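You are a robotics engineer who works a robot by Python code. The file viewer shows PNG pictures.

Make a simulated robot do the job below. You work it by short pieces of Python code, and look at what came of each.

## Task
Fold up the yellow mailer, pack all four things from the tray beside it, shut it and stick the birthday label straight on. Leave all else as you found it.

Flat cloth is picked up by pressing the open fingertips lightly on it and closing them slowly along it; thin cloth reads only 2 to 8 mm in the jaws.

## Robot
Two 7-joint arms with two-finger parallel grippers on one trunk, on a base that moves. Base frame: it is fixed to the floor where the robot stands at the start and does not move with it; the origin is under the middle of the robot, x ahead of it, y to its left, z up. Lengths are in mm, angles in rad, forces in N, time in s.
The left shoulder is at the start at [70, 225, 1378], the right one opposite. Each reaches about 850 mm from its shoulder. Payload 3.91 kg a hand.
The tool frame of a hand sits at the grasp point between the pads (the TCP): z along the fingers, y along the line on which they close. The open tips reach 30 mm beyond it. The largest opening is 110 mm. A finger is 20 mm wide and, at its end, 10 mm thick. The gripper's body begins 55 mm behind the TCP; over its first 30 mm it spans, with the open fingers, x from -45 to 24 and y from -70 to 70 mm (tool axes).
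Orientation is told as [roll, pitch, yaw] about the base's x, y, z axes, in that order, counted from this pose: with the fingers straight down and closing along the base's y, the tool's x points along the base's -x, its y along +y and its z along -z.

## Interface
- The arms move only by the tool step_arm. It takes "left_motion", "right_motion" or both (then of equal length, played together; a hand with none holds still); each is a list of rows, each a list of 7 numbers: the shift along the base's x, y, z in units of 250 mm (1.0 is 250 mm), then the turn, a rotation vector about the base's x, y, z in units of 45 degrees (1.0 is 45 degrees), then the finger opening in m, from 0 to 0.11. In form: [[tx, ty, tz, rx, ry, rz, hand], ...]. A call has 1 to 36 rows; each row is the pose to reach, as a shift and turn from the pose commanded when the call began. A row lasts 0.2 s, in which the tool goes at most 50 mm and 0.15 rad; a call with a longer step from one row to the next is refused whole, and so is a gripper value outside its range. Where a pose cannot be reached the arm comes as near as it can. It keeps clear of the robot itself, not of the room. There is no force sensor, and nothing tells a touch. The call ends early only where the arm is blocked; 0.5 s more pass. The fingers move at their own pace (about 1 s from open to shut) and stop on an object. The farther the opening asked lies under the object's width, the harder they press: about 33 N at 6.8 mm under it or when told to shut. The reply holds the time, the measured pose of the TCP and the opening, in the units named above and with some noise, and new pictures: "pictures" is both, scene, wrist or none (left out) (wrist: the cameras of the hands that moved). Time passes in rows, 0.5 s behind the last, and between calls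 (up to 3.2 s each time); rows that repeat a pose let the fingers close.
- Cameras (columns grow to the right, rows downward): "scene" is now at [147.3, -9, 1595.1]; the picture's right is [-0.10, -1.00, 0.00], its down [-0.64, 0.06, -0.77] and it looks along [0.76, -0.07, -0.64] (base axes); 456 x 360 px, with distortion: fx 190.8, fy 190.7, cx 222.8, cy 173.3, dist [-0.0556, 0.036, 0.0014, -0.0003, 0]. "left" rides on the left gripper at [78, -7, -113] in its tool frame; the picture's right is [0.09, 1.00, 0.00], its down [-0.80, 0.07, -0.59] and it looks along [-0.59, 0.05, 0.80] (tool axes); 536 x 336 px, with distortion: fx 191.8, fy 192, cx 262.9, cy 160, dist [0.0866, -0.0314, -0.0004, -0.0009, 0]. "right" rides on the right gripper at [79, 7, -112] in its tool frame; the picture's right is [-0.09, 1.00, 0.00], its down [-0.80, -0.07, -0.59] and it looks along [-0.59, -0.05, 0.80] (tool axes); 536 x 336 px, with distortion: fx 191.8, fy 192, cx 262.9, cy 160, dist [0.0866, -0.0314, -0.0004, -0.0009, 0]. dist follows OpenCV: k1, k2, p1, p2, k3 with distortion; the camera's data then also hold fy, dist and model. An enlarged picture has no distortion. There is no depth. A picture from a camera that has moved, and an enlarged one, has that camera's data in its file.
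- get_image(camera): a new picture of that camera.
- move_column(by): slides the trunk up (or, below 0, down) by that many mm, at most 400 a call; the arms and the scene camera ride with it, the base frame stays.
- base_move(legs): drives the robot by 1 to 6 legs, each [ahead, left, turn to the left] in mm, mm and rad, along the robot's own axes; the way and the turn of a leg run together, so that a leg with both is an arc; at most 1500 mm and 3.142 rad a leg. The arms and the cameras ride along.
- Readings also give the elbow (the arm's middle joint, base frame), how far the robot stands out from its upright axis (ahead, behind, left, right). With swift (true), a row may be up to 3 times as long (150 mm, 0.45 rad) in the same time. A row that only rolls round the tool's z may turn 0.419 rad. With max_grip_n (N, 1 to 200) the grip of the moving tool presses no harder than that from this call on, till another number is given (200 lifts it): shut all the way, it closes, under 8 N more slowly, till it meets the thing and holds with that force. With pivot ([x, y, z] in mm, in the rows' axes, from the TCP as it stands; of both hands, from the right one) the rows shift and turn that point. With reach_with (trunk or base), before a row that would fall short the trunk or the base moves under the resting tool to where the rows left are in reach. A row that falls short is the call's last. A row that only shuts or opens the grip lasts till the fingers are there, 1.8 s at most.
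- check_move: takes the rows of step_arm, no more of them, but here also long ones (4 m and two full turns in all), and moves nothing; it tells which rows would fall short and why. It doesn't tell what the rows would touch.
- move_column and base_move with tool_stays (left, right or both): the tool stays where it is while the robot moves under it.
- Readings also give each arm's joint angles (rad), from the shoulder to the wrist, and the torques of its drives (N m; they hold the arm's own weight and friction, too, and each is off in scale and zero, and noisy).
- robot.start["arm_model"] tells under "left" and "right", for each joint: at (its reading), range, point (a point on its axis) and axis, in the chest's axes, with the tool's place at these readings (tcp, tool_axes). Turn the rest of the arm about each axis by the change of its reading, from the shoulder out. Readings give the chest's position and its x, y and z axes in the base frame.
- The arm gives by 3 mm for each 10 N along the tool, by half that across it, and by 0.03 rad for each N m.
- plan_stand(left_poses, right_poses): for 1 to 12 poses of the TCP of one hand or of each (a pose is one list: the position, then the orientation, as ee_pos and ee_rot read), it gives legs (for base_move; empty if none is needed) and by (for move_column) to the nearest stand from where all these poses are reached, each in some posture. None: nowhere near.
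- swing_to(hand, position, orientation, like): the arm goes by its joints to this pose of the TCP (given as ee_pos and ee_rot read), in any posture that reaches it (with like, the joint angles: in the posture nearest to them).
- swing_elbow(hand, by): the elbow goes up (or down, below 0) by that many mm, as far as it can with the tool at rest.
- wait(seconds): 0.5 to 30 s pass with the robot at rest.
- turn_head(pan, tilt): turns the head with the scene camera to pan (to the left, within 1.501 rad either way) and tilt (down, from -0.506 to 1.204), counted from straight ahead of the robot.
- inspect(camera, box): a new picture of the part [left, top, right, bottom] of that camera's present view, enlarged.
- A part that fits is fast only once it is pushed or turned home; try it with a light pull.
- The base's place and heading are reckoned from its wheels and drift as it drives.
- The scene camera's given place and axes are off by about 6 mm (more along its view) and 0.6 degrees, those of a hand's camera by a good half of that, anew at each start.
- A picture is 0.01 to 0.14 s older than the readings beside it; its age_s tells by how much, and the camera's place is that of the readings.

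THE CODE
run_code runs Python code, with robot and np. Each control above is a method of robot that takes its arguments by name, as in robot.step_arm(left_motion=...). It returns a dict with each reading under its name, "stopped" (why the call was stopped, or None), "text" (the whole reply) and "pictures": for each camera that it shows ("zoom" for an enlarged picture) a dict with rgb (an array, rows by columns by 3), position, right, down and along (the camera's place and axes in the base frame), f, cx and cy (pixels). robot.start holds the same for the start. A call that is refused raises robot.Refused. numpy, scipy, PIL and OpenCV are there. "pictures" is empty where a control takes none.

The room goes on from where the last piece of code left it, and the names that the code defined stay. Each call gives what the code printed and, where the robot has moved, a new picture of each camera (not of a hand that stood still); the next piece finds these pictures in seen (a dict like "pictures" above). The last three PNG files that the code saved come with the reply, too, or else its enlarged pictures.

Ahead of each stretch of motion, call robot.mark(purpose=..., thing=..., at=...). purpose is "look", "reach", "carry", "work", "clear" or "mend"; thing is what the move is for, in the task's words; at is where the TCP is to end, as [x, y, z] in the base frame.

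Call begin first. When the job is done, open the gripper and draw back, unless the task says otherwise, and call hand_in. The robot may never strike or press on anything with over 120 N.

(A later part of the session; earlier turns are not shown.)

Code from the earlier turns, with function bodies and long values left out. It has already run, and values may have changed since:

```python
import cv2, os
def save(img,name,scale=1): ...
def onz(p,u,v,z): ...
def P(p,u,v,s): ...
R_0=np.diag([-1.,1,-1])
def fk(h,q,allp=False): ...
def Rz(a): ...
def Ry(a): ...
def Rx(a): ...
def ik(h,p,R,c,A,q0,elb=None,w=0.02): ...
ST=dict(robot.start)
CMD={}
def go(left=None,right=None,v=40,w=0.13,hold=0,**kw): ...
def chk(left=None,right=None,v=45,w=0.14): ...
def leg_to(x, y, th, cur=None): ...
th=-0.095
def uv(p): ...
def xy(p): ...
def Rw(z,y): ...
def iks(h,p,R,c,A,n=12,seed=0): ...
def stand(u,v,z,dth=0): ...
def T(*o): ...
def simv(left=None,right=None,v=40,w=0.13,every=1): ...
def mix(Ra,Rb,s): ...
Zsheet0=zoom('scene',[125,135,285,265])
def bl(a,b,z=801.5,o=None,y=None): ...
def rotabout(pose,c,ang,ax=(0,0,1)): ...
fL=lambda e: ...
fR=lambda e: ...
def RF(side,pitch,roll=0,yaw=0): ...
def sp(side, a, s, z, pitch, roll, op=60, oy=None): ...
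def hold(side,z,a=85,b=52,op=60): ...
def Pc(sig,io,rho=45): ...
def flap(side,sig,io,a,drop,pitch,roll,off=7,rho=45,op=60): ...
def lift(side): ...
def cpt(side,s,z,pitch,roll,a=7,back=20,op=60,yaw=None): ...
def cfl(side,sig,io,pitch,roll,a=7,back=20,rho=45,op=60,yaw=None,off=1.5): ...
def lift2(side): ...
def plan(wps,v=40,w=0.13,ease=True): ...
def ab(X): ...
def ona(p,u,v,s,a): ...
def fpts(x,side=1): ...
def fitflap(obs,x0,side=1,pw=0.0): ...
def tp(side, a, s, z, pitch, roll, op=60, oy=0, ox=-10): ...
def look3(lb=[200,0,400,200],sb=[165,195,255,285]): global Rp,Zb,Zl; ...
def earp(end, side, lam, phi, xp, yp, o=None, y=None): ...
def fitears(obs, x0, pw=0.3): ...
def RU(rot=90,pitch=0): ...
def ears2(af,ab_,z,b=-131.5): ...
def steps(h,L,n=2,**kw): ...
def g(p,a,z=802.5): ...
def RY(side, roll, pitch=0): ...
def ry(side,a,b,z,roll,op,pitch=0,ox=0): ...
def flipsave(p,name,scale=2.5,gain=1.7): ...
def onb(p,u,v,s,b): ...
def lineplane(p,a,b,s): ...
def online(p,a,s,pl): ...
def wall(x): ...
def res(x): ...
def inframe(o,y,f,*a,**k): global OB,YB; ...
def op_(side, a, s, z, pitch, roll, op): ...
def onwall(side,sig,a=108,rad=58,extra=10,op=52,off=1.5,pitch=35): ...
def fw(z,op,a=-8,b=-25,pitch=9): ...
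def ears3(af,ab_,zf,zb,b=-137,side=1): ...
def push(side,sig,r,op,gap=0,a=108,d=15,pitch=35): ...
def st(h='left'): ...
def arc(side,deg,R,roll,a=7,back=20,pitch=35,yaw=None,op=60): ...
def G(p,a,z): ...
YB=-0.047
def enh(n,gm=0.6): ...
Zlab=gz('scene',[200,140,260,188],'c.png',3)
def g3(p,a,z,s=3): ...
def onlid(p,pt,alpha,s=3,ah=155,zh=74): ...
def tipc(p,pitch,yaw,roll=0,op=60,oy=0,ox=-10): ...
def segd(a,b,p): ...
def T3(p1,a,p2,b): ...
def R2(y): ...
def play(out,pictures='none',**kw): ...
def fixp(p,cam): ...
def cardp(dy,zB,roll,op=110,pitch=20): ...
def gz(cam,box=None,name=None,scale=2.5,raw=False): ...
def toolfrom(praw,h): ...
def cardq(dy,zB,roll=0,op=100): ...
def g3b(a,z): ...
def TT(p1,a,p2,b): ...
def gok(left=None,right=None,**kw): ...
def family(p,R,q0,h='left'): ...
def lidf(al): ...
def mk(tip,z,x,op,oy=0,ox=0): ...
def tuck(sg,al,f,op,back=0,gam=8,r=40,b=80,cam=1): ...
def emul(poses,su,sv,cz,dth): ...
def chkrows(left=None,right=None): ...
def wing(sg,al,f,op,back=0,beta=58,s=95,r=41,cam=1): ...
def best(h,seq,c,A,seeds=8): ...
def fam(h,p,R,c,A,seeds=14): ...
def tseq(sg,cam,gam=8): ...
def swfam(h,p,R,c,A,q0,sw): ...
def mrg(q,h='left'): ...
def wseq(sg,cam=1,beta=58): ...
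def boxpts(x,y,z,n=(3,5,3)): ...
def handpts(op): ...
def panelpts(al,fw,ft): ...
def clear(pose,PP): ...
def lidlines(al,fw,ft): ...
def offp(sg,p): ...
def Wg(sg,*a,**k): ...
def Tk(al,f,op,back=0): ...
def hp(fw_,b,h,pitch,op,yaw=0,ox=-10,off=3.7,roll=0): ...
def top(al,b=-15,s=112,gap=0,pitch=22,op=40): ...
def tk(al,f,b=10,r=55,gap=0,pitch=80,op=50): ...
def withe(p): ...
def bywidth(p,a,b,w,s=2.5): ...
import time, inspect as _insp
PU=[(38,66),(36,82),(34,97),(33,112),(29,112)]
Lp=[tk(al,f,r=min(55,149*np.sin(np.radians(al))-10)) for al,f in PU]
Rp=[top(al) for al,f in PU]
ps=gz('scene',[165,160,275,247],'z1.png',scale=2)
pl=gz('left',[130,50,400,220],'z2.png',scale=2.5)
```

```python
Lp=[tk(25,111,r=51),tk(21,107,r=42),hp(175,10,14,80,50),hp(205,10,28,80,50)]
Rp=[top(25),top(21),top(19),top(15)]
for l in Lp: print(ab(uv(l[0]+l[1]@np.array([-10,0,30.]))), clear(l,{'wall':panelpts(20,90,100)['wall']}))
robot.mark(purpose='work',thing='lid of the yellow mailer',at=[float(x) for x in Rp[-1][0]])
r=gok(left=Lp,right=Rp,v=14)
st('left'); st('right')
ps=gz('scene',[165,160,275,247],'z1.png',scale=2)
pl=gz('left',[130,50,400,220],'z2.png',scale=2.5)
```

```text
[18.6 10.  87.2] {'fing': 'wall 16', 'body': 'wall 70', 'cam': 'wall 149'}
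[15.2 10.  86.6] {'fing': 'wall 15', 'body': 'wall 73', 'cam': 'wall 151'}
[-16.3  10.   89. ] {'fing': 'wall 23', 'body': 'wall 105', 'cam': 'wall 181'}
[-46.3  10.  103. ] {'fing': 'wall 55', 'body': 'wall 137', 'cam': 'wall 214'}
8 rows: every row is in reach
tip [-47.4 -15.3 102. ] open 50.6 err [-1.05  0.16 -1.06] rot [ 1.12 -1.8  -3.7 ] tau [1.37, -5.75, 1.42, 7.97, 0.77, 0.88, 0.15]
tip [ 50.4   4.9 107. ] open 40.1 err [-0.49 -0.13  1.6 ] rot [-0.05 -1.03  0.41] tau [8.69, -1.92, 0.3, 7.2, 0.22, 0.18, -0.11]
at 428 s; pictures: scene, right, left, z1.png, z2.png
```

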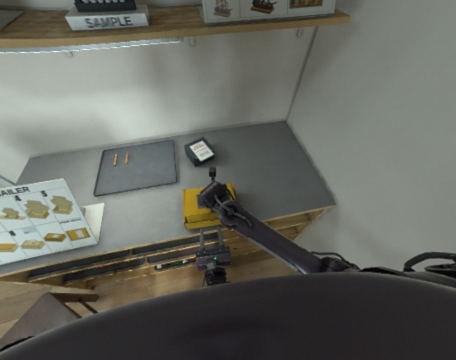

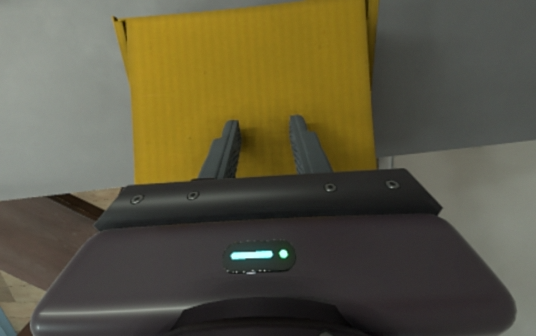

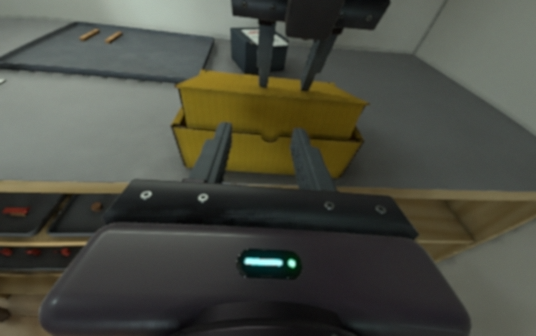

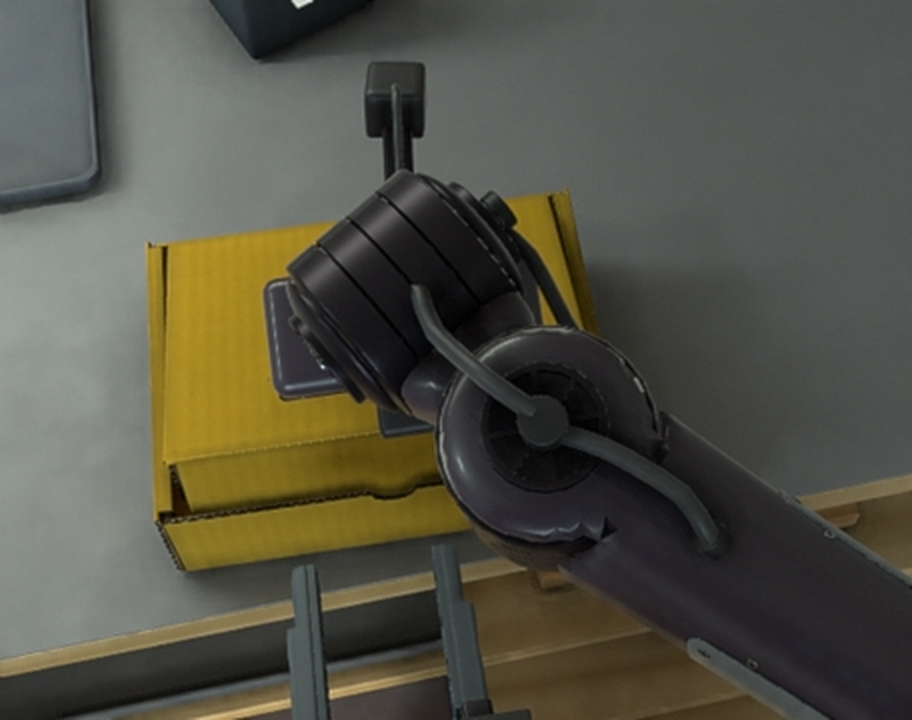

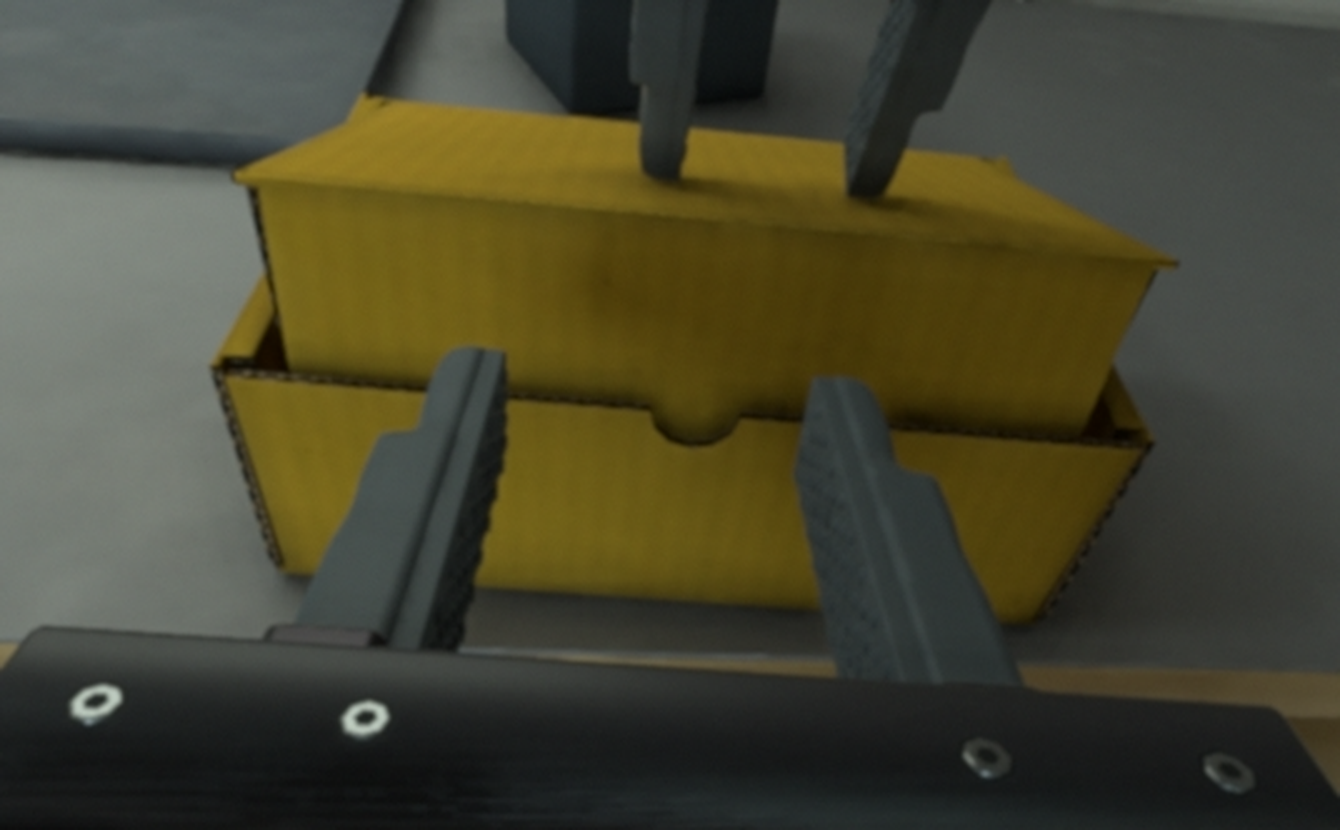

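```python
Rp=[top(9,s=113),top(4,s=114),top(0,s=114)]
robot.mark(purpose='work',thing='lid of the yellow mailer',at=[float(x) for x in Rp[-1][0]])
r=gok(right=Rp,v=9)
st('right')
ps=gz('scene',[165,160,275,247],'z1.png',scale=2)
pl=gz('left',[130,50,400,220],'z2.png',scale=2.5)
```

```text
5 rows: every row is in reach
tip [45.1  4.2 77.4] open 39.8 err [ 0.31 -0.73  0.94] rot [-0.05 -1.03 -1.59] tau [9.23, -3.55, 0.46, 6.95, 0.2, 0.61, -0.09]
at 430 s; pictures: scene, right, z1.png, z2.png
```

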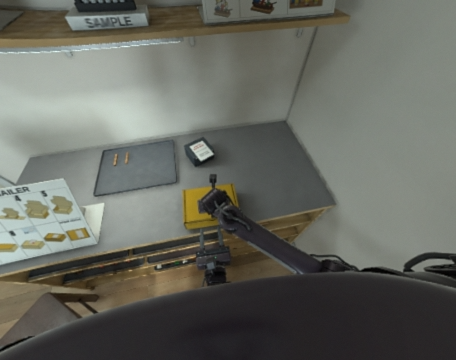

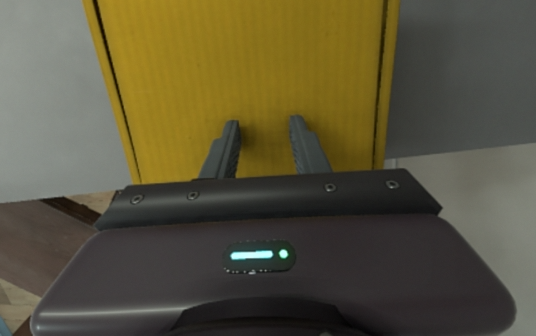

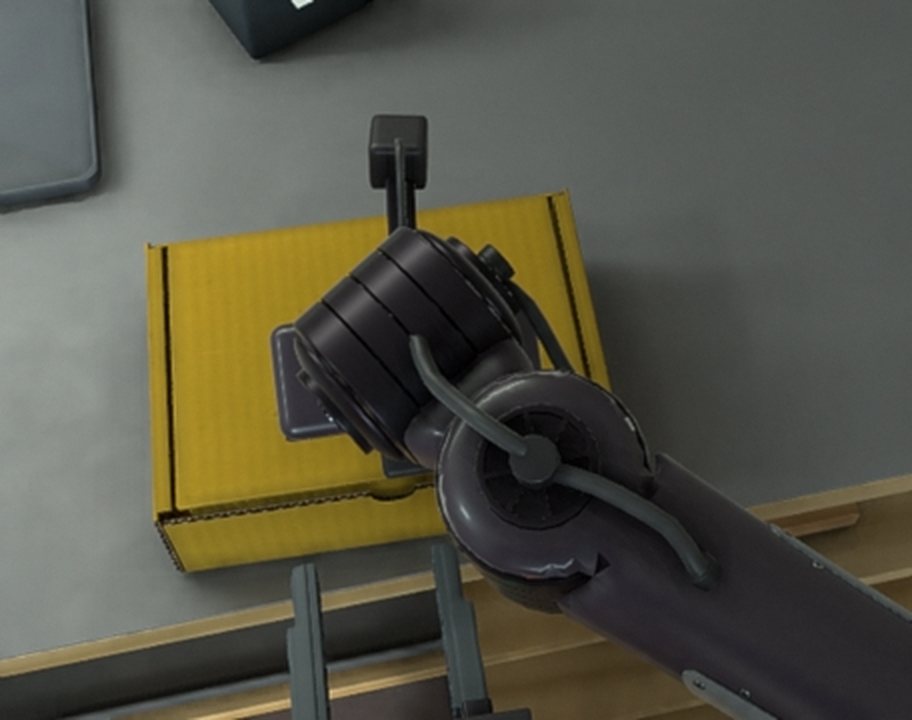

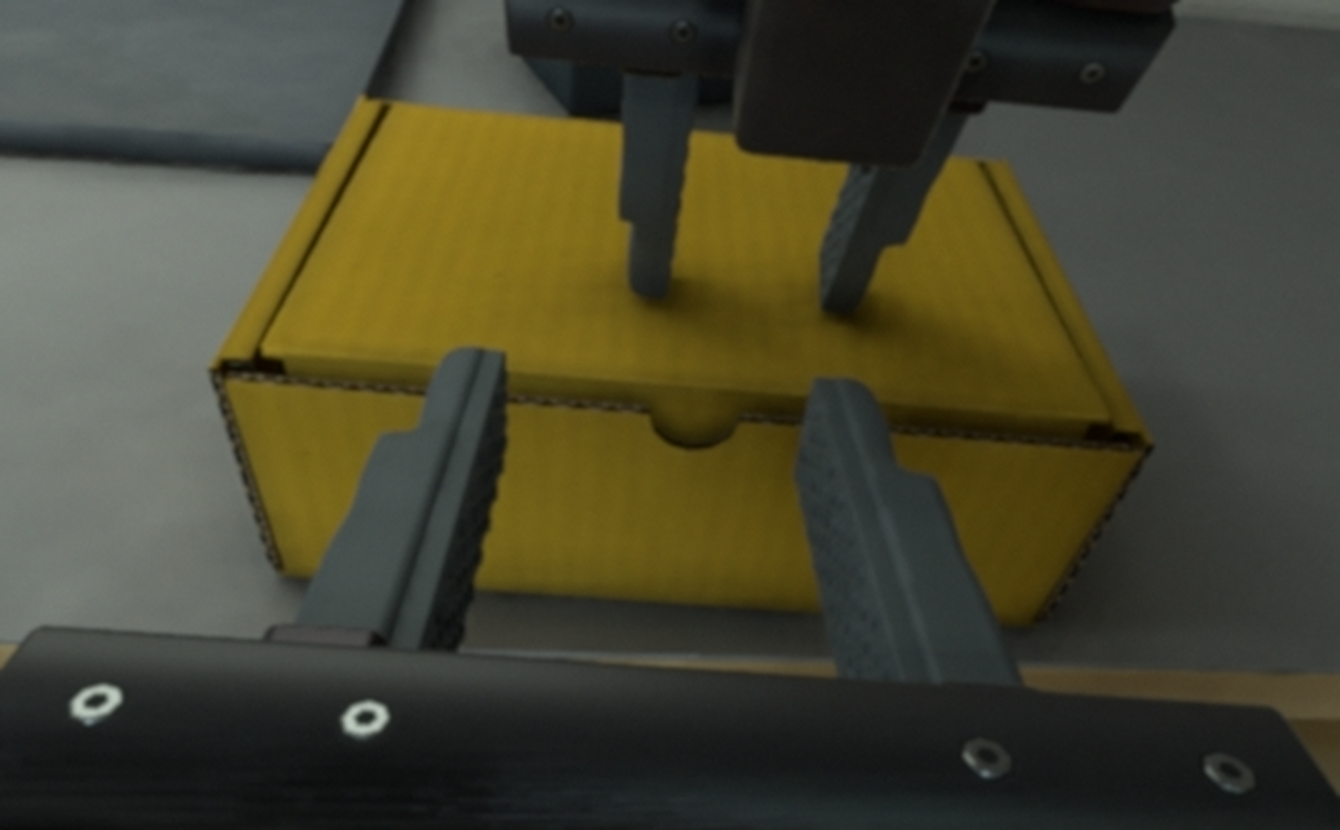

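```python
Rp=[top(0,s=114,gap=-5)]
robot.mark(purpose='work',thing='lid of the yellow mailer',at=[float(x) for x in Rp[-1][0]])
r=go(right=Rp,v=3)
st('right')
ps=gz('scene',[165,160,275,247],'z1.png',scale=2)
pl=gz('left',[130,50,400,220],'z2.png',scale=2.5)
```

```text
tip [44.6  5.3 73.8] open 40.2 err [-0.08  0.24  2.34] rot [-0.05 -1.03  0.41] tau [8.79, -0.95, 1.31, 7.12, 0.29, 0.21, -0.1]
at 430 s; pictures: scene, right, z1.png, z2.png
```

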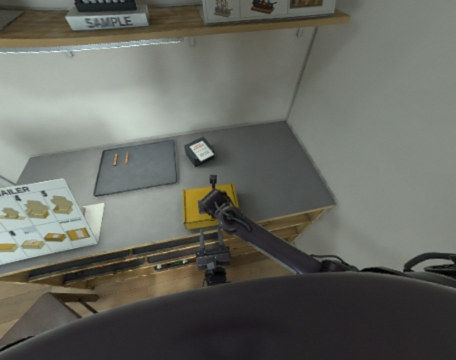

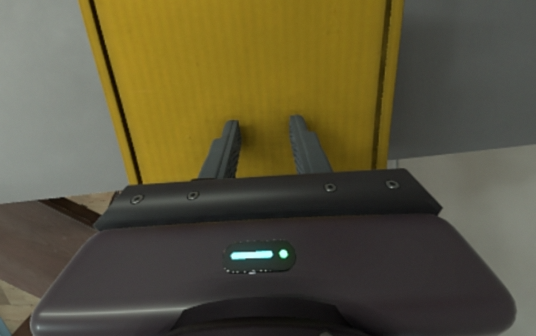

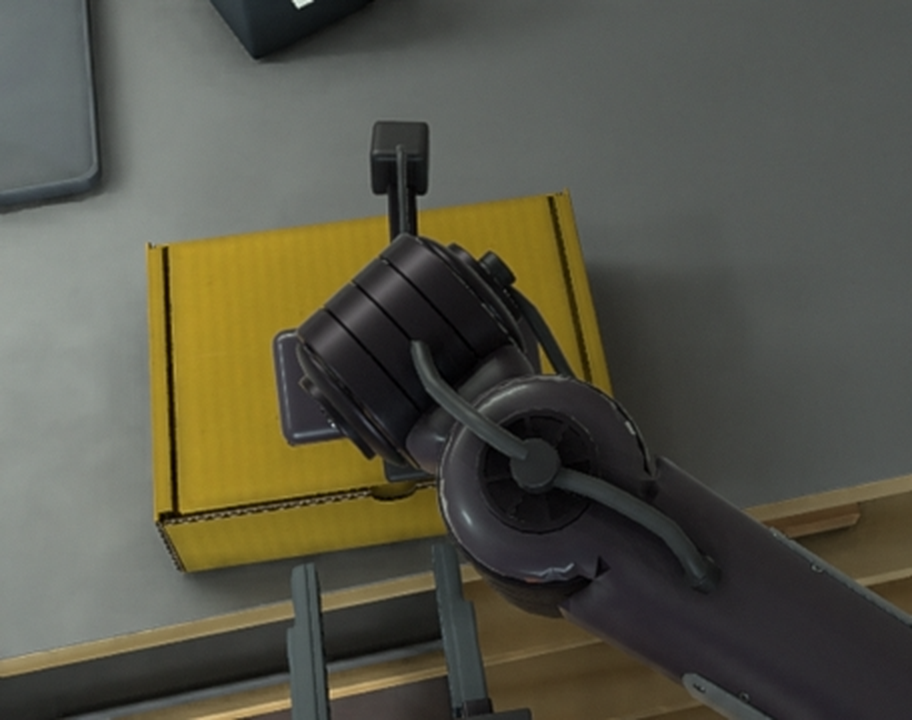

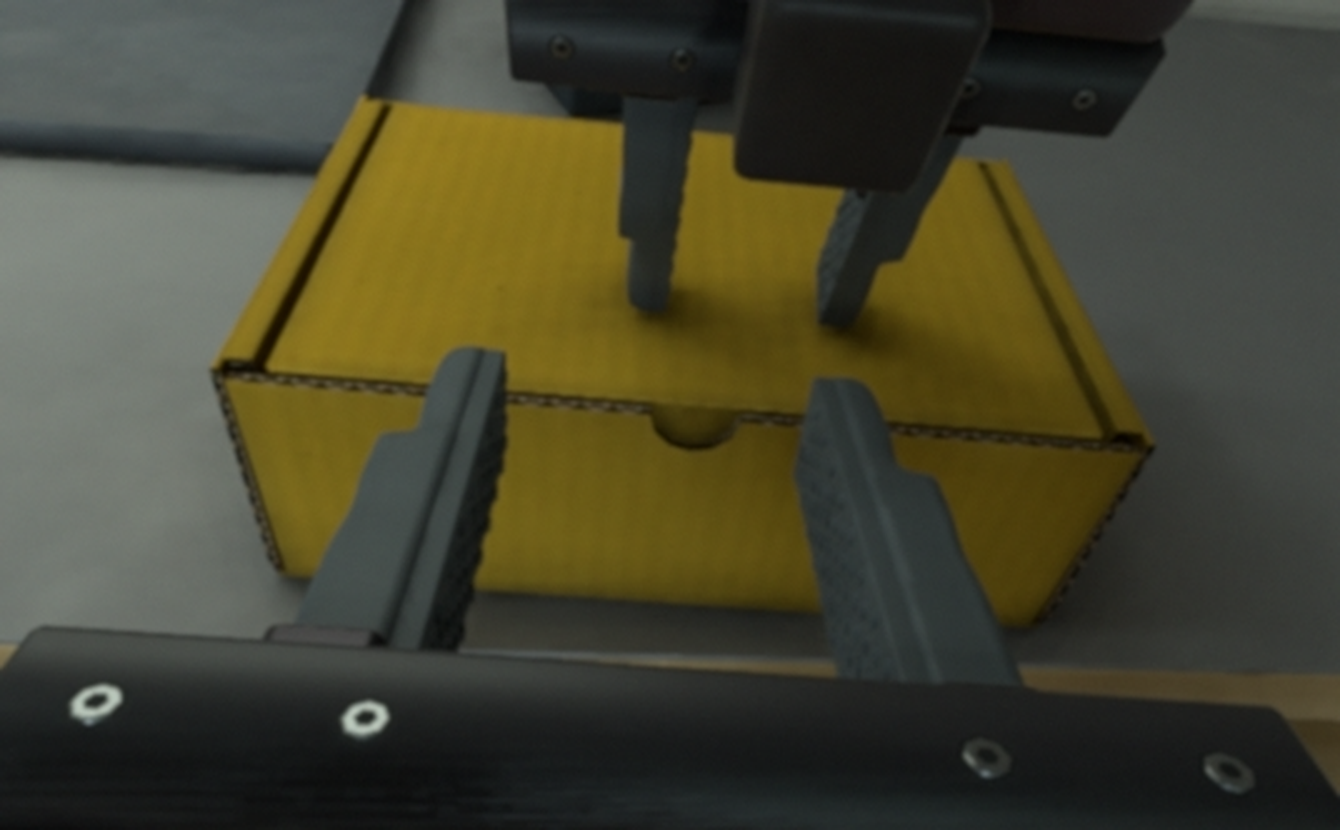

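```python
Zd=gz('scene',[172,128,230,174],'z1.png',scale=2.5)
Zs=gz('scene',[40,185,115,250],'z2.png',scale=2.5)
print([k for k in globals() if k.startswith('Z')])
print({k:ST[k] for k in ST if 'chest' in k or 'base' in k or 'elbow' in k or 'joint' in k})
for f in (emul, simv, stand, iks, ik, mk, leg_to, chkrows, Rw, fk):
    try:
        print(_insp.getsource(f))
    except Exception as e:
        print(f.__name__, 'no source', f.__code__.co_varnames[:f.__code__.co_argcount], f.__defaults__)
save(Zlab['rgb'],'z3.png',2.5)
```

```text
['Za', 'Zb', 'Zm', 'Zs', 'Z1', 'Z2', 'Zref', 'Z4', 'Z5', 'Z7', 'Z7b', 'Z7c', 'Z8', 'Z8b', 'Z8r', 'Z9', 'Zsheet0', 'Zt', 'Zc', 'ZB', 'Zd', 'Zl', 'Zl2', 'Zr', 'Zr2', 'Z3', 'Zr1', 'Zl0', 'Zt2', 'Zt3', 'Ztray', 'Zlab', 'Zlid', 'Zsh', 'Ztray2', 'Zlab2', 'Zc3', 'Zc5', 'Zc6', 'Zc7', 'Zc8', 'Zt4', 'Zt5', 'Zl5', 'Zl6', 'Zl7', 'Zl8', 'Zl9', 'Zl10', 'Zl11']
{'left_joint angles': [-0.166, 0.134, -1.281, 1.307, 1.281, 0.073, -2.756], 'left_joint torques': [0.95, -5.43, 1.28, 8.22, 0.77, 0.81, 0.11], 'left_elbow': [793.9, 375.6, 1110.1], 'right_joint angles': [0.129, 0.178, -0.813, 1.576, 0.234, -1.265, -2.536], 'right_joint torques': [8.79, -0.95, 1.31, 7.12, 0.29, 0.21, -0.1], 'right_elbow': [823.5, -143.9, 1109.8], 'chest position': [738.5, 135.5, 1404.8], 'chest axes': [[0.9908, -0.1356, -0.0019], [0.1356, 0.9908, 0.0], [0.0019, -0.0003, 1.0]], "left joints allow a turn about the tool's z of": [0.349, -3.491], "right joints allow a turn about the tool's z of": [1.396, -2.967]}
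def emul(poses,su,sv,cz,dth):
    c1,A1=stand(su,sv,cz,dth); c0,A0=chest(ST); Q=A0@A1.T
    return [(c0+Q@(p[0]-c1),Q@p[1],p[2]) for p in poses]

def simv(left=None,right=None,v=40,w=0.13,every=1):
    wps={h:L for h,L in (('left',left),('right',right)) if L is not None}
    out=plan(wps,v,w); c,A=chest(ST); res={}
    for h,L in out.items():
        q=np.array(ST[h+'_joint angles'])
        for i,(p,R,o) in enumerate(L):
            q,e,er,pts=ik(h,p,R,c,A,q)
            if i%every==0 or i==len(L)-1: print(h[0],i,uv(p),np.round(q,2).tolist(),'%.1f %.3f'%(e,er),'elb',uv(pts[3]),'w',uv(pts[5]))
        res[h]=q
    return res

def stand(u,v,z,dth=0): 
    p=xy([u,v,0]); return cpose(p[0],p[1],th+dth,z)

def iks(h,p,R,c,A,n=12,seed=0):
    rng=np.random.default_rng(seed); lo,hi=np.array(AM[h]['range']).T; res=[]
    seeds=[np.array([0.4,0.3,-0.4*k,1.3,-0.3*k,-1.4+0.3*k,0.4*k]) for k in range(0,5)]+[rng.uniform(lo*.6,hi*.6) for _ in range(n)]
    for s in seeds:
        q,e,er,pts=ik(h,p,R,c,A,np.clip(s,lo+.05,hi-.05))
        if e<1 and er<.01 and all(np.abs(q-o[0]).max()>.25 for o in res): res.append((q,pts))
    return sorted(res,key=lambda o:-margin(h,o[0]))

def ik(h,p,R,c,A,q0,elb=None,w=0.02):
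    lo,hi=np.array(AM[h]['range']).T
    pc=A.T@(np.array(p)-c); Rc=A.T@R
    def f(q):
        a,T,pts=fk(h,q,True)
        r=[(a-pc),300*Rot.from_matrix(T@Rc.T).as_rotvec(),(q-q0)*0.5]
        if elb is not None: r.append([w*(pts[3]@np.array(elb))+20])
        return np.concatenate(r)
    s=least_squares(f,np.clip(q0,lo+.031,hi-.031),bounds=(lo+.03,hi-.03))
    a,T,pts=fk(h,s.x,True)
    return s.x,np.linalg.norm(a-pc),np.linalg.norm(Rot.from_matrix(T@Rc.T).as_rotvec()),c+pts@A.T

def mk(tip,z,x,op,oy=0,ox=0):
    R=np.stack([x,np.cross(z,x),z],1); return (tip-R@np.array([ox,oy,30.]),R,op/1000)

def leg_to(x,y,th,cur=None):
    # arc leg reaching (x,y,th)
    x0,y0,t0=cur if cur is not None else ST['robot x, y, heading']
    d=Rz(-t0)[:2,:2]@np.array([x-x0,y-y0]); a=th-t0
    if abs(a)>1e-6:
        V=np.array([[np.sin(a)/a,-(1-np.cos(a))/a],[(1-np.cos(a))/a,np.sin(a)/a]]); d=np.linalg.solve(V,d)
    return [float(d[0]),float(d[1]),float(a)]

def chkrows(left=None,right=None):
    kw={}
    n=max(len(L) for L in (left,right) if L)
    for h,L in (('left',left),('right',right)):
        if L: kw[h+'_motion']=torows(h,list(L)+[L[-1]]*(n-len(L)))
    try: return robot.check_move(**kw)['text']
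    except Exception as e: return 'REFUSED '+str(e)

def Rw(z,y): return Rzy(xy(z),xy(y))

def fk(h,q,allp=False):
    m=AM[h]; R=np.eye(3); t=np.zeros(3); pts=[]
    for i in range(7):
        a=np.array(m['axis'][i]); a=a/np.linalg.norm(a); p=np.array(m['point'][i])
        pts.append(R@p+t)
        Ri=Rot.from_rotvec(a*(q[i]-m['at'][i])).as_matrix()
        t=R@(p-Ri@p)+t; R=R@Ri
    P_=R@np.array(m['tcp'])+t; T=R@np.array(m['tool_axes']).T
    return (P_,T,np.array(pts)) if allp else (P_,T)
at 430 s; pictures: z1.png, z2.png, z3.png
```

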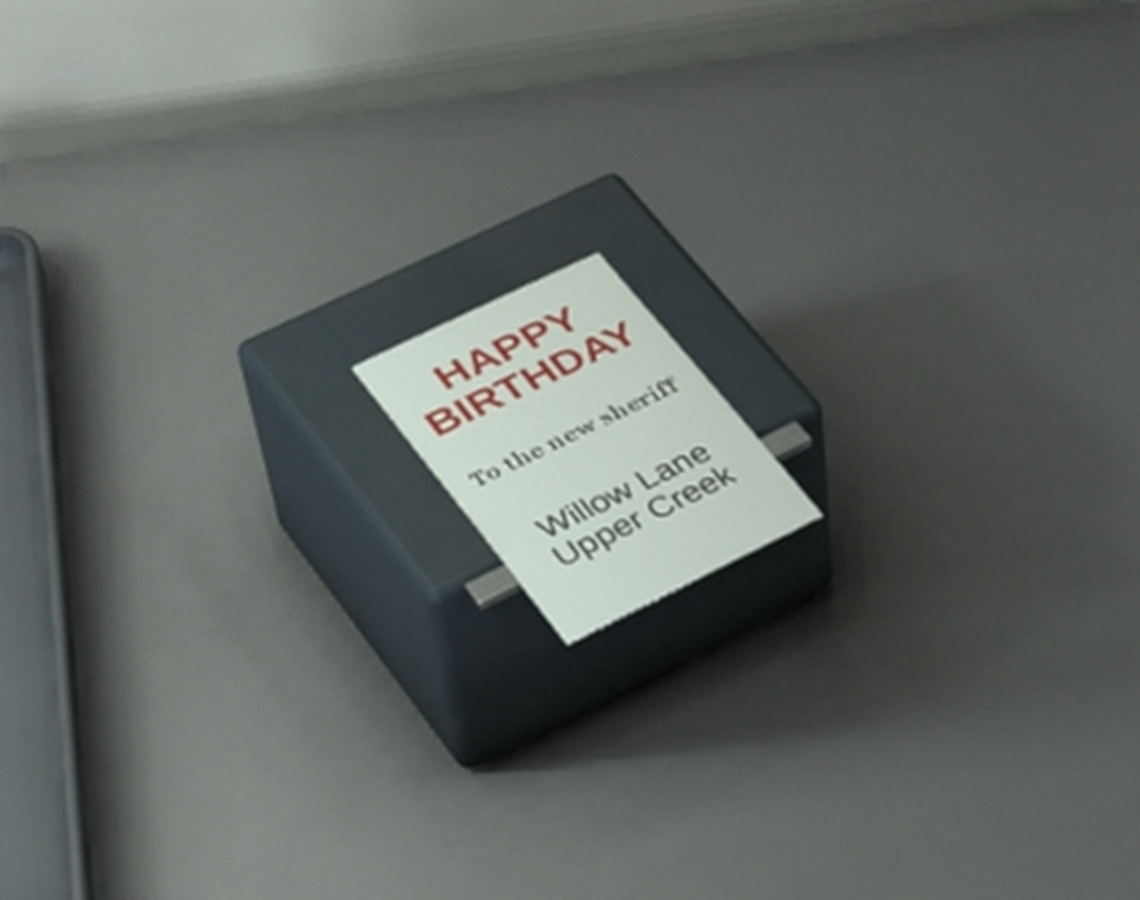

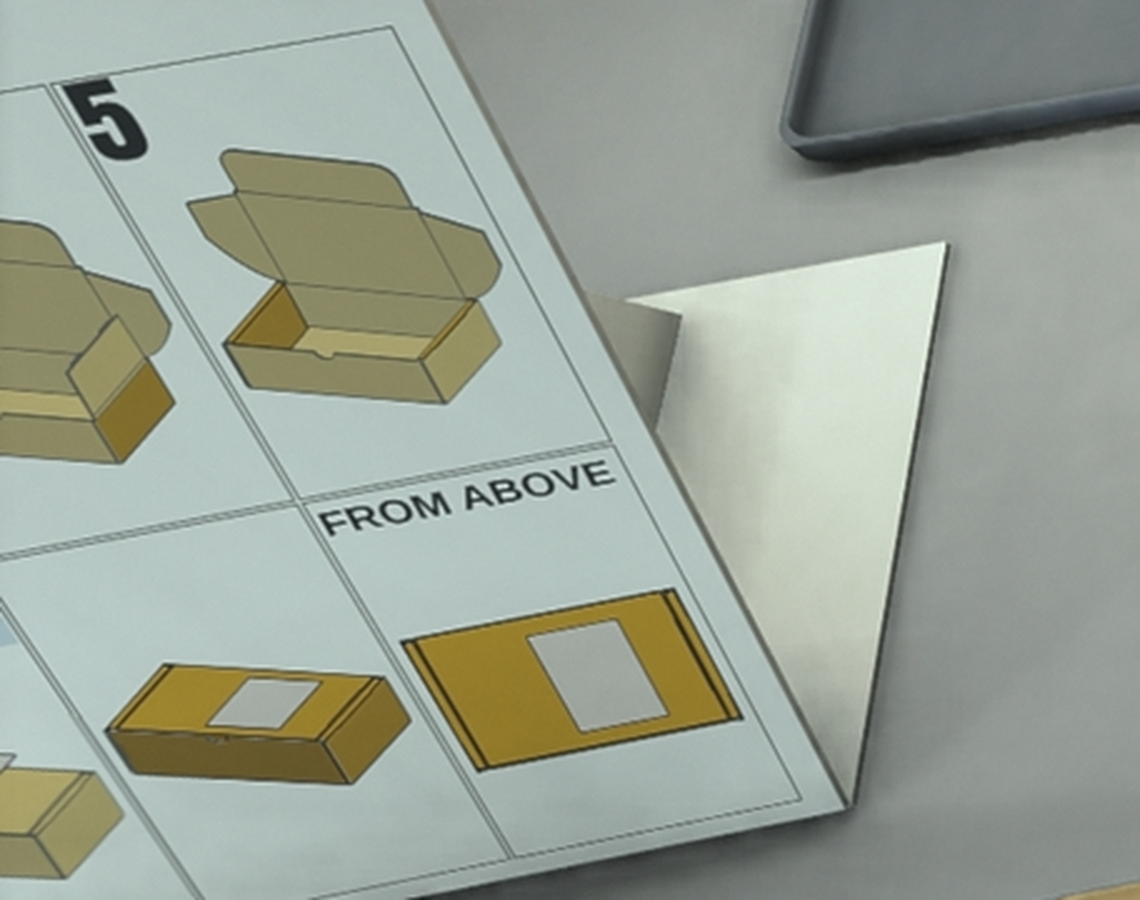

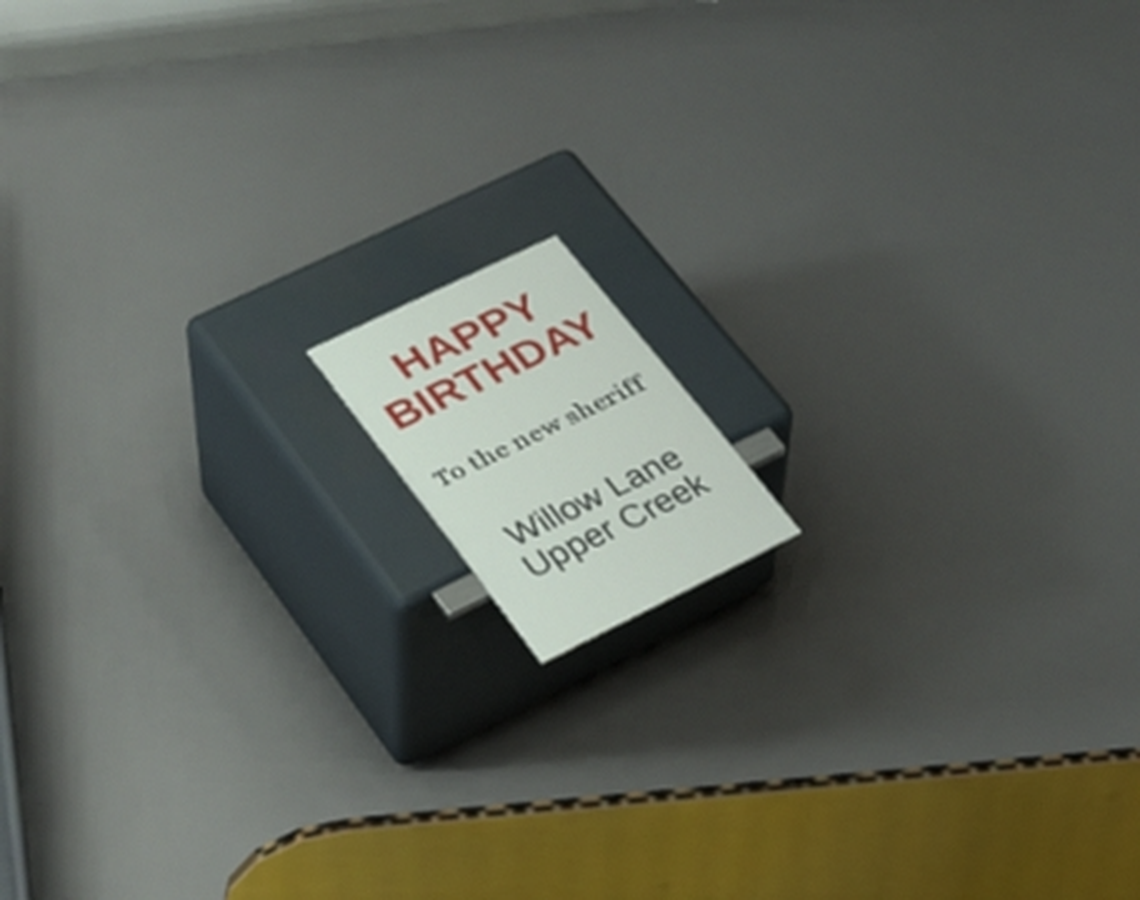

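```python
Hh=cv2.getPerspectiveTransform(np.float32([(402,642),(674,589),(742,719),(478,771)]),np.float32([(156,114),(156,-114),(0,-114),(0,114)]))
print(cv2.perspectiveTransform(np.float32([[(527,636),(619,618),(668,714),(580,733)]]),Hh))
LC=[(352,368),(598,252),(824,516),(569,646)]
for z in (866,873,880): 
    Q=np.array([g(Zd,c,z) for c in LC]); print(z,Q[:,:2].round(1).tolist(),[round(np.linalg.norm(Q[i]-Q[(i+1)%4]),1) for i in range(4)])
for c1,c2 in zip(LC,[(306,351),(556,235),(802,533),(542,664)]):
    print(T(P(Zd,*c1,2.5),P(Zlab,*c2,2.5)))
print(uv(Zd['position']),uv(Zlab['position']))
print('bottom',g(Zd,(468,770),801),g(Zd,(832,580),801),g(Zd,(280,522),801))
for z in (866,873):print('top',[g(Zd,c,z).round(0).tolist() for c in [(238,345),(616,172),(824,408),(440,596)]], 'bar',[g(Zd,c,z).round(0).tolist() for c in [(465,585),(481,605),(810,440),(797,422)]])
Zs2=gz('scene',[0,205,75,270],'z2.png',scale=2.5)
im=Zsheet0['rgb']; save(im,'z1.png',3)
```

```text
[[[136.55  17.22]
  [136.6  -60.26]
  [ 21.81 -58.17]
  [ 19.93  18.31]]]
866 [[1564.0, 227.3], [1595.1, 156.2], [1487.4, 110.4], [1456.4, 181.6]] [np.float64(77.6), np.float64(117.0), np.float64(77.7), np.float64(116.9)]
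873 [[1557.2, 226.9], [1588.0, 156.5], [1481.3, 111.1], [1450.6, 181.7]] [np.float64(76.8), np.float64(115.9), np.float64(76.9), np.float64(115.8)]
880 [[1550.4, 226.5], [1580.8, 156.8], [1475.2, 111.9], [1444.8, 181.7]] [np.float64(76.1), np.float64(114.7), np.float64(76.2), np.float64(114.7)]
(array([1566.28,  226.7 ,  864.81]), [1.0, 1.0])
(array([1593.82,  155.62,  868.36]), [1.0, 1.0])
(array([1487.99,  109.83,  866.34]), [0.8, 0.8])
(array([1459.77,  180.95,  863.04]), [0.9, 0.9])
[ 847.35  188.43 1601.2 ] [ 967.44  277.52 1586.1 ]
bottom [1472.37  213.31  801.  ] [1520.03  105.16  801.  ] [1571.27  256.33  801.  ]
top [[1578.0, 257.0, 866.0], [1626.0, 147.0, 866.0], [1525.0, 104.0, 866.0], [1479.0, 212.0, 866.0]] bar [[1482.0, 206.0, 866.0], [1474.0, 202.0, 866.0], [1515.0, 110.0, 866.0], [1522.0, 112.0, 866.0]]
top [[1572.0, 256.0, 873.0], [1618.0, 147.0, 873.0], [1519.0, 105.0, 873.0], [1473.0, 212.0, 873.0]] bar [[1476.0, 205.0, 873.0], [1468.0, 202.0, 873.0], [1508.0, 110.0, 873.0], [1515.0, 113.0, 873.0]]
at 430 s; pictures: z2.png, z1.png
```

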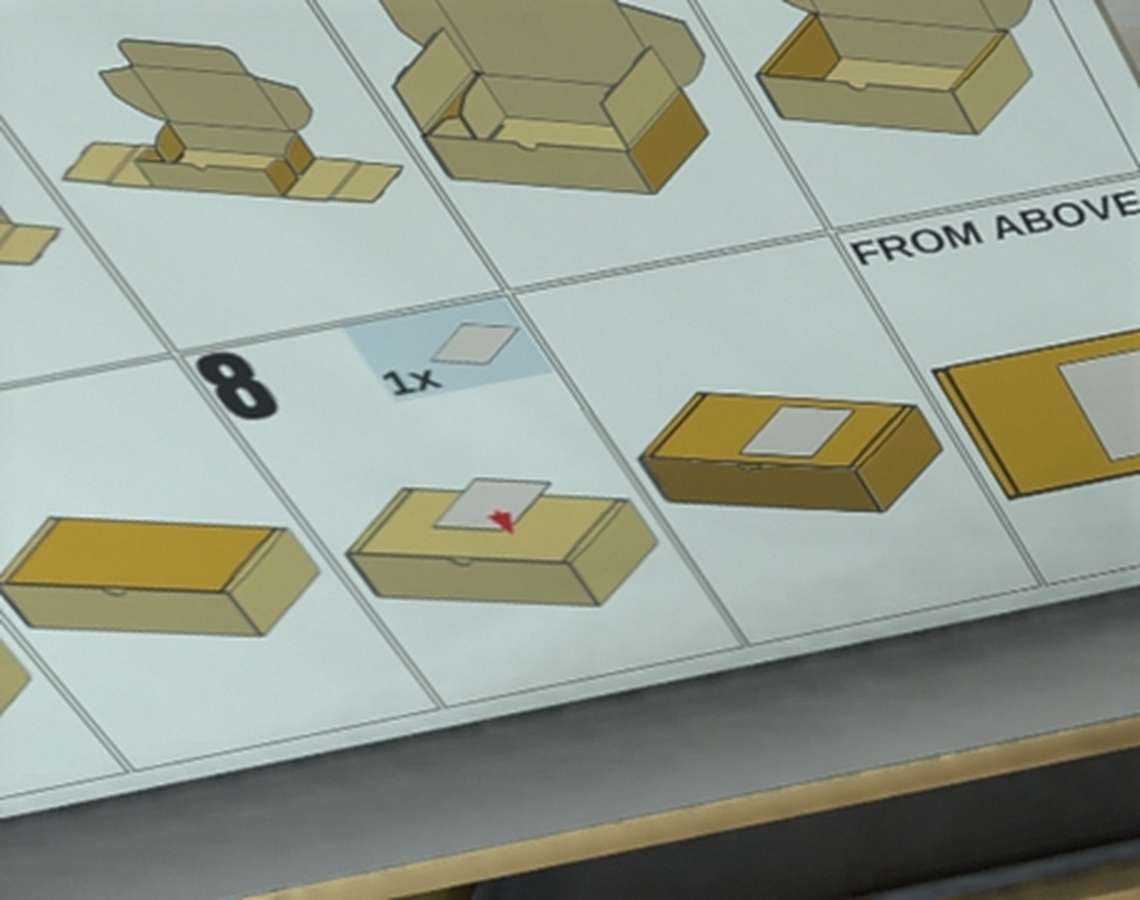

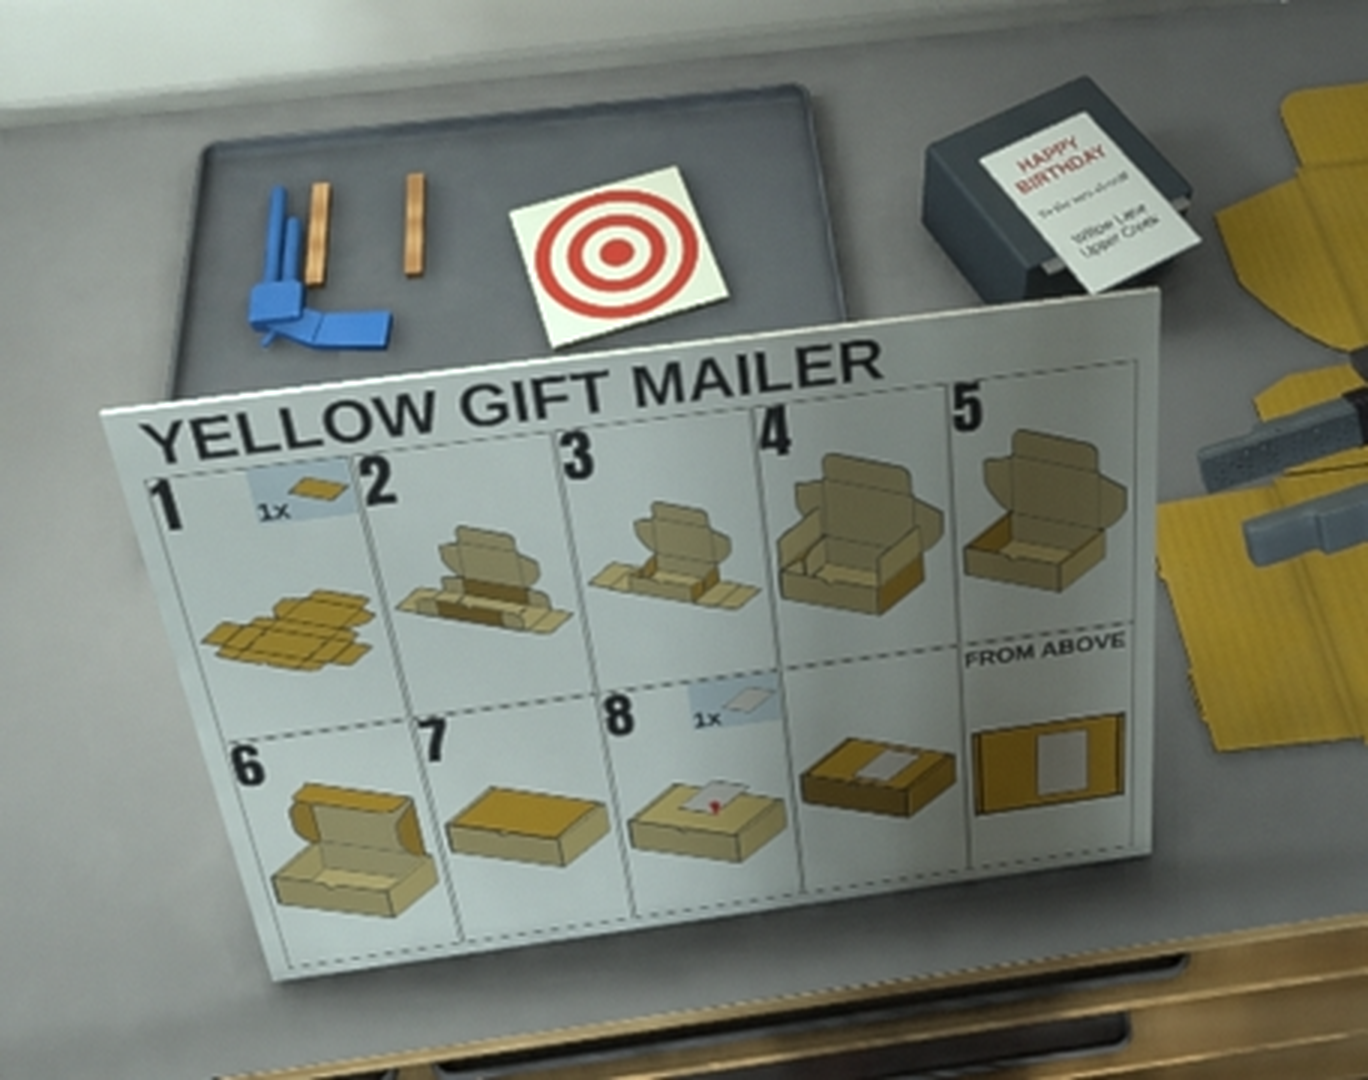

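```python
def RL(pitch,yaw,side=1,roll=0): return Rz(th+yaw)@Rx(np.radians(roll))@Ry(-np.radians(pitch))@Rz(side*np.pi/2)@Rz(np.pi)@R_0
def pl_(tip,pitch,yaw,op,side=1,roll=0,oy=0):
    R=RL(pitch,yaw,side,roll); return (xy(np.array(tip,float))-R@np.array([0,oy,30.]),R,op/1000)
print(np.round(RL(80,0),2))
LT=np.array([1484,154,868.]); LY=0.405
for side in (1,-1):
  for stn in [(835,100,1330,0),(835,150,1330,0),(835,100,1300,0)]:
    c,A=stand(*stn)
    for nm,p in [('pinch',pl_(LT,80,LY,30,side)),('place',pl_((1205,-150,890),80,0,0,side))]:
        sols=iks('right',p[0],p[1],c,A,n=3)
        print(side,stn,nm,[(np.round(q,2).tolist(),uv(pts[3]).round(0).tolist()) for q,pts in sols[:2]])
```

```text
[[ 0.09  0.17  0.98]
 [ 1.   -0.02 -0.09]
 [ 0.    0.98 -0.17]]
1 (835, 100, 1330, 0) pinch [([0.21, -0.14, -0.42, 0.98, 0.04, 0.17, 1.54], [985.0, -75.0, 1045.0]), ([0.17, -0.37, 0.06, 0.96, -0.3, 0.12, 1.08], [972.0, -17.0, 1058.0])]
1 (835, 100, 1330, 0) place [([-0.87, -0.09, 0.16, 1.93, -0.19, 0.34, 1.54], [690.0, -100.0, 1122.0]), ([-0.23, 0.92, -1.25, 1.81, 1.29, -0.04, 2.26], [868.0, -352.0, 1137.0])]
1 (835, 150, 1330, 0) pinch [([0.22, 0.07, -0.61, 1.08, 0.14, 0.14, 1.81], [989.0, -84.0, 1042.0]), ([0.13, -0.18, -0.13, 1.07, -0.22, 0.12, 1.35], [964.0, -20.0, 1041.0])]
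1 (835, 150, 1330, 0) place [([-0.86, 0.01, 0.24, 1.9, -0.2, 0.36, 1.66], [692.0, -81.0, 1119.0]), ([-0.79, -0.18, 0.41, 1.89, -0.46, 0.32, 1.52], [708.0, -29.0, 1108.0])]
1 (835, 100, 1300, 0) pinch [([0.17, -0.11, -0.45, 1.12, 0.06, 0.07, 1.56], [975.0, -83.0, 1011.0]), ([0.11, -0.37, -0.01, 1.11, -0.26, 0.03, 1.13], [957.0, -16.0, 1025.0])]
1 (835, 100, 1300, 0) place [([-0.92, -0.11, 0.17, 2.04, -0.21, 0.28, 1.55], [680.0, -95.0, 1104.0]), ([-0.12, 1.0, -1.39, 1.93, 1.37, -0.11, 2.23], [887.0, -367.0, 1124.0])]
-1 (835, 100, 1330, 0) pinch [([0.68, 0.14, -1.65, 0.87, 0.7, -0.21, -0.49], [1093.0, -148.0, 1097.0]), ([0.54, 0.13, -1.35, 0.9, 0.6, -0.07, -0.73], [1065.0, -144.0, 1077.0])]
-1 (835, 100, 1330, 0) place [([-0.63, 0.73, -0.67, 1.87, 0.93, 0.16, -1.04], [781.0, -316.0, 1134.0]), ([-0.43, 0.86, -0.97, 1.84, 1.14, 0.06, -0.94], [829.0, -341.0, 1136.0])]
-1 (835, 150, 1330, 0) pinch [([0.62, 0.28, -1.52, 1.0, 0.66, -0.13, -0.57], [1077.0, -139.0, 1093.0]), ([0.77, 0.27, -1.84, 0.97, 0.76, -0.28, -0.33], [1108.0, -137.0, 1118.0])]
-1 (835, 150, 1330, 0) place [([-0.7, 0.82, -0.57, 1.85, 0.91, 0.18, -0.91], [782.0, -287.0, 1157.0]), ([-0.43, 0.98, -0.97, 1.81, 1.17, 0.05, -0.79], [841.0, -316.0, 1163.0])]
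-1 (835, 100, 1300, 0) pinch [([0.69, 0.22, -1.59, 1.04, 0.67, -0.27, -0.57], [1095.0, -171.0, 1072.0]), ([0.89, 0.2, -1.97, 1.02, 0.74, -0.46, -0.27], [1132.0, -165.0, 1108.0])]
-1 (835, 100, 1300, 0) place [([-0.71, 0.76, -0.6, 1.99, 0.9, 0.13, -1.09], [771.0, -323.0, 1119.0]), ([-0.49, 0.91, -0.92, 1.96, 1.13, 0.03, -0.99], [825.0, -353.0, 1122.0])]
at 430 s; pictures: none, as the robot has not moved
```

```python
def RB(a,b,z,pitch,op,yaw=None): return pl_(bl(a,b,801+z),pitch,YB if yaw is None else yaw,op,side=-1)
W1=top(0,s=114,gap=30)
Wm=(xy(bl(62,60,801+122))-RF(1,22,0,YB)@np.array([0,0,30.]),Ry(0)@mixR if False else None,0.07) if False else None
W2=RB(84,140,112,22,90)
W3=RB(84,138,38,22,90)
W4=pl_((1236,-8,839),22,-0.02,90,side=-1)
LW=tipc((1110,400,965),62,-0.45,op=20,ox=0)
print(uv(CMD['left'][0]),uv(W2[0]),uv(W3[0]),uv(W4[0]))
_=simv(right=[W1,W2,W3,W4],left=[mix(CMD['left'],LW,0.25),LW,LW,LW],every=3)
r=chk(right=[W1,W2,W3,W4],left=[mix(CMD['left'],LW,0.25),LW,LW,LW],v=40,w=0.13)
```

```text
[1062.81  193.13  919.06] [1215.62  316.08  940.82] [1215.53  314.08  866.82] [1224.76   -7.78  866.82]
Traceback (most recent call last):
  File "code265", line 9, in <module>
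    _=simv(right=[W1,W2,W3,W4],left=[mix(CMD['left'],LW,0.25),LW,LW,LW],every=3)
                                     ~~~^^^^^^^^^^^^^^^^^^^^^
  File "code37", line 12, in mix
    def mix(Ra,Rb,s): return Rot.from_rotvec(s*Rot.from_matrix(Rb@Ra.T).as_rotvec()).as_matrix()@Ra
                                                                  ^^^^
AttributeError: 'list' object has no attribute 'T'
at 430 s; pictures: none, as the robot has not moved
```

```python
def mp(a,b,s,op=None): return (a[0]+(b[0]-a[0])*s,mix(a[1],b[1],s),(a[2]+(b[2]-a[2])*s) if op is None else op/1000)
L1=mp(CMD['left'],LW,0.3)
_=simv(right=[W1,W2,W3,W4],left=[L1,LW,LW,LW],every=3)
r=chk(right=[W1,W2,W3,W4],left=[L1,LW,LW,LW],v=40,w=0.13)
```

```text
l 0 [1066.31  225.89  928.06] [-0.16, 0.31, -1.28, 1.5, 1.2, -0.02, -2.79] 0.0 0.000 elb [ 758.79  502.45 1116.2 ] w [881.99 245.45 969.82]
l 3 [1072.32  282.16  943.53] [-0.15, 0.61, -1.28, 1.76, 1.07, -0.14, -2.75] 0.0 0.000 elb [ 769.9   583.83 1149.53] w [ 894.82  319.41 1000.17]
l 6 [1076.09  317.44  953.23] [-0.14, 0.79, -1.26, 1.89, 0.97, -0.19, -2.68] 0.0 0.000 elb [ 779.17  628.26 1181.89] w [ 904.37  365.2  1019.05]
l 9 [1079.86  352.72  962.92] [-0.12, 0.98, -1.24, 1.98, 0.86, -0.21, -2.57] 0.0 0.000 elb [ 789.44  666.02 1222.2 ] w [ 915.03  410.46 1037.75]
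l 12 [1083.63  388.    972.62] [-0.1, 1.16, -1.21, 2.04, 0.74, -0.2, -2.44] 0.0 0.000 elb [ 799.43  695.07 1268.14] w [ 926.76  455.14 1056.2 ]
l 15 [1086.15  411.52  979.08] [-0.08, 1.28, -1.2, 2.06, 0.66, -0.17, -2.35] 0.0 0.000 elb [ 805.14  708.93 1299.91] w [ 935.14  484.56 1068.34]
l 18 [1086.15  411.52  979.08] [-0.08, 1.28, -1.2, 2.06, 0.66, -0.17, -2.35] 0.0 0.000 elb [ 805.14  708.93 1299.91] w [ 935.14  484.56 1068.34]
l 21 [1086.15  411.52  979.08] [-0.08, 1.28, -1.2, 2.06, 0.66, -0.17, -2.35] 0.0 0.000 elb [ 805.14  708.93 1299.91] w [ 935.14  484.56 1068.34]
l 24 [1086.15  411.52  979.08] [-0.08, 1.28, -1.2, 2.06, 0.66, -0.17, -2.35] 0.0 0.000 elb [ 805.14  708.93 1299.91] w [ 935.14  484.56 1068.34]
l 25 [1086.15  411.52  979.08] [-0.08, 1.28, -1.2, 2.06, 0.66, -0.17, -2.35] 0.0 0.000 elb [ 805.14  708.93 1299.91] w [ 935.14  484.56 1068.34]
r 0 [1178.34  162.66  921.56] [0.14, 0.17, -0.79, 1.6, 0.22, -1.3, -2.55] 0.0 0.000 elb [ 829.75  -61.21 1111.99] w [1107.35  166.08 1097.78]
r 3 [1184.08  186.27  939.33] [0.18, 0.11, -0.84, 1.58, 0.36, -1.35, -2.4] 0.0 0.000 elb [ 843.04  -43.26 1112.88] w [1113.1   189.67 1115.55]
r 6 [1192.68  221.67  939.74] [0.23, -0.01, -0.89, 1.45, 0.56, -1.33, -2.19] 0.0 0.000 elb [ 857.76   -7.08 1116.27] w [1121.72  225.05 1115.96]
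r 9 [1201.28  257.08  940.14] [0.26, -0.15, -0.89, 1.3, 0.72, -1.28, -1.98] 0.0 0.000 elb [ 867.99   35.73 1124.87] w [1130.33  260.43 1116.37]
r 12 [1209.89  292.48  940.55] [0.29, -0.32, -0.84, 1.12, 0.84, -1.19, -1.75] 0.0 0.000 elb [ 874.64   82.67 1141.22] w [1138.93  295.8  1116.77]
r 15 [1215.57  315.08  903.82] [0.34, -0.37, -0.82, 0.92, 0.64, -1.09, -1.29] 0.0 0.000 elb [ 885.89   95.94 1151.45] w [1144.62  318.41 1080.04]
r 18 [1217.58  242.56  866.82] [0.26, -0.19, -0.76, 1.07, 0.47, -1.06, -1.23] 0.0 0.000 elb [ 867.88   43.54 1126.56] w [1146.61  245.47 1043.04]
r 21 [1220.66  135.27  866.82] [0.12, -0.01, -0.55, 1.32, 0.31, -1.08, -1.32] 0.0 0.000 elb [ 830.58   -9.61 1109.82] w [1149.66  137.53 1043.05]
r 24 [1223.74   27.99  866.82] [0.03, 0.05, -0.24, 1.43, 0.07, -1.07, -1.4] 0.0 0.000 elb [ 803.51  -33.36 1106.05] w [1152.72   29.59 1043.05]
r 25 [1224.76   -7.78  866.82] [0.01, 0.06, -0.13, 1.44, -0.02, -1.07, -1.43] 0.0 0.000 elb [ 800.08  -37.1  1105.92] w [1153.74   -6.39 1043.05]
26 rows: every row is in reach
at 430 s; pictures: scene
```

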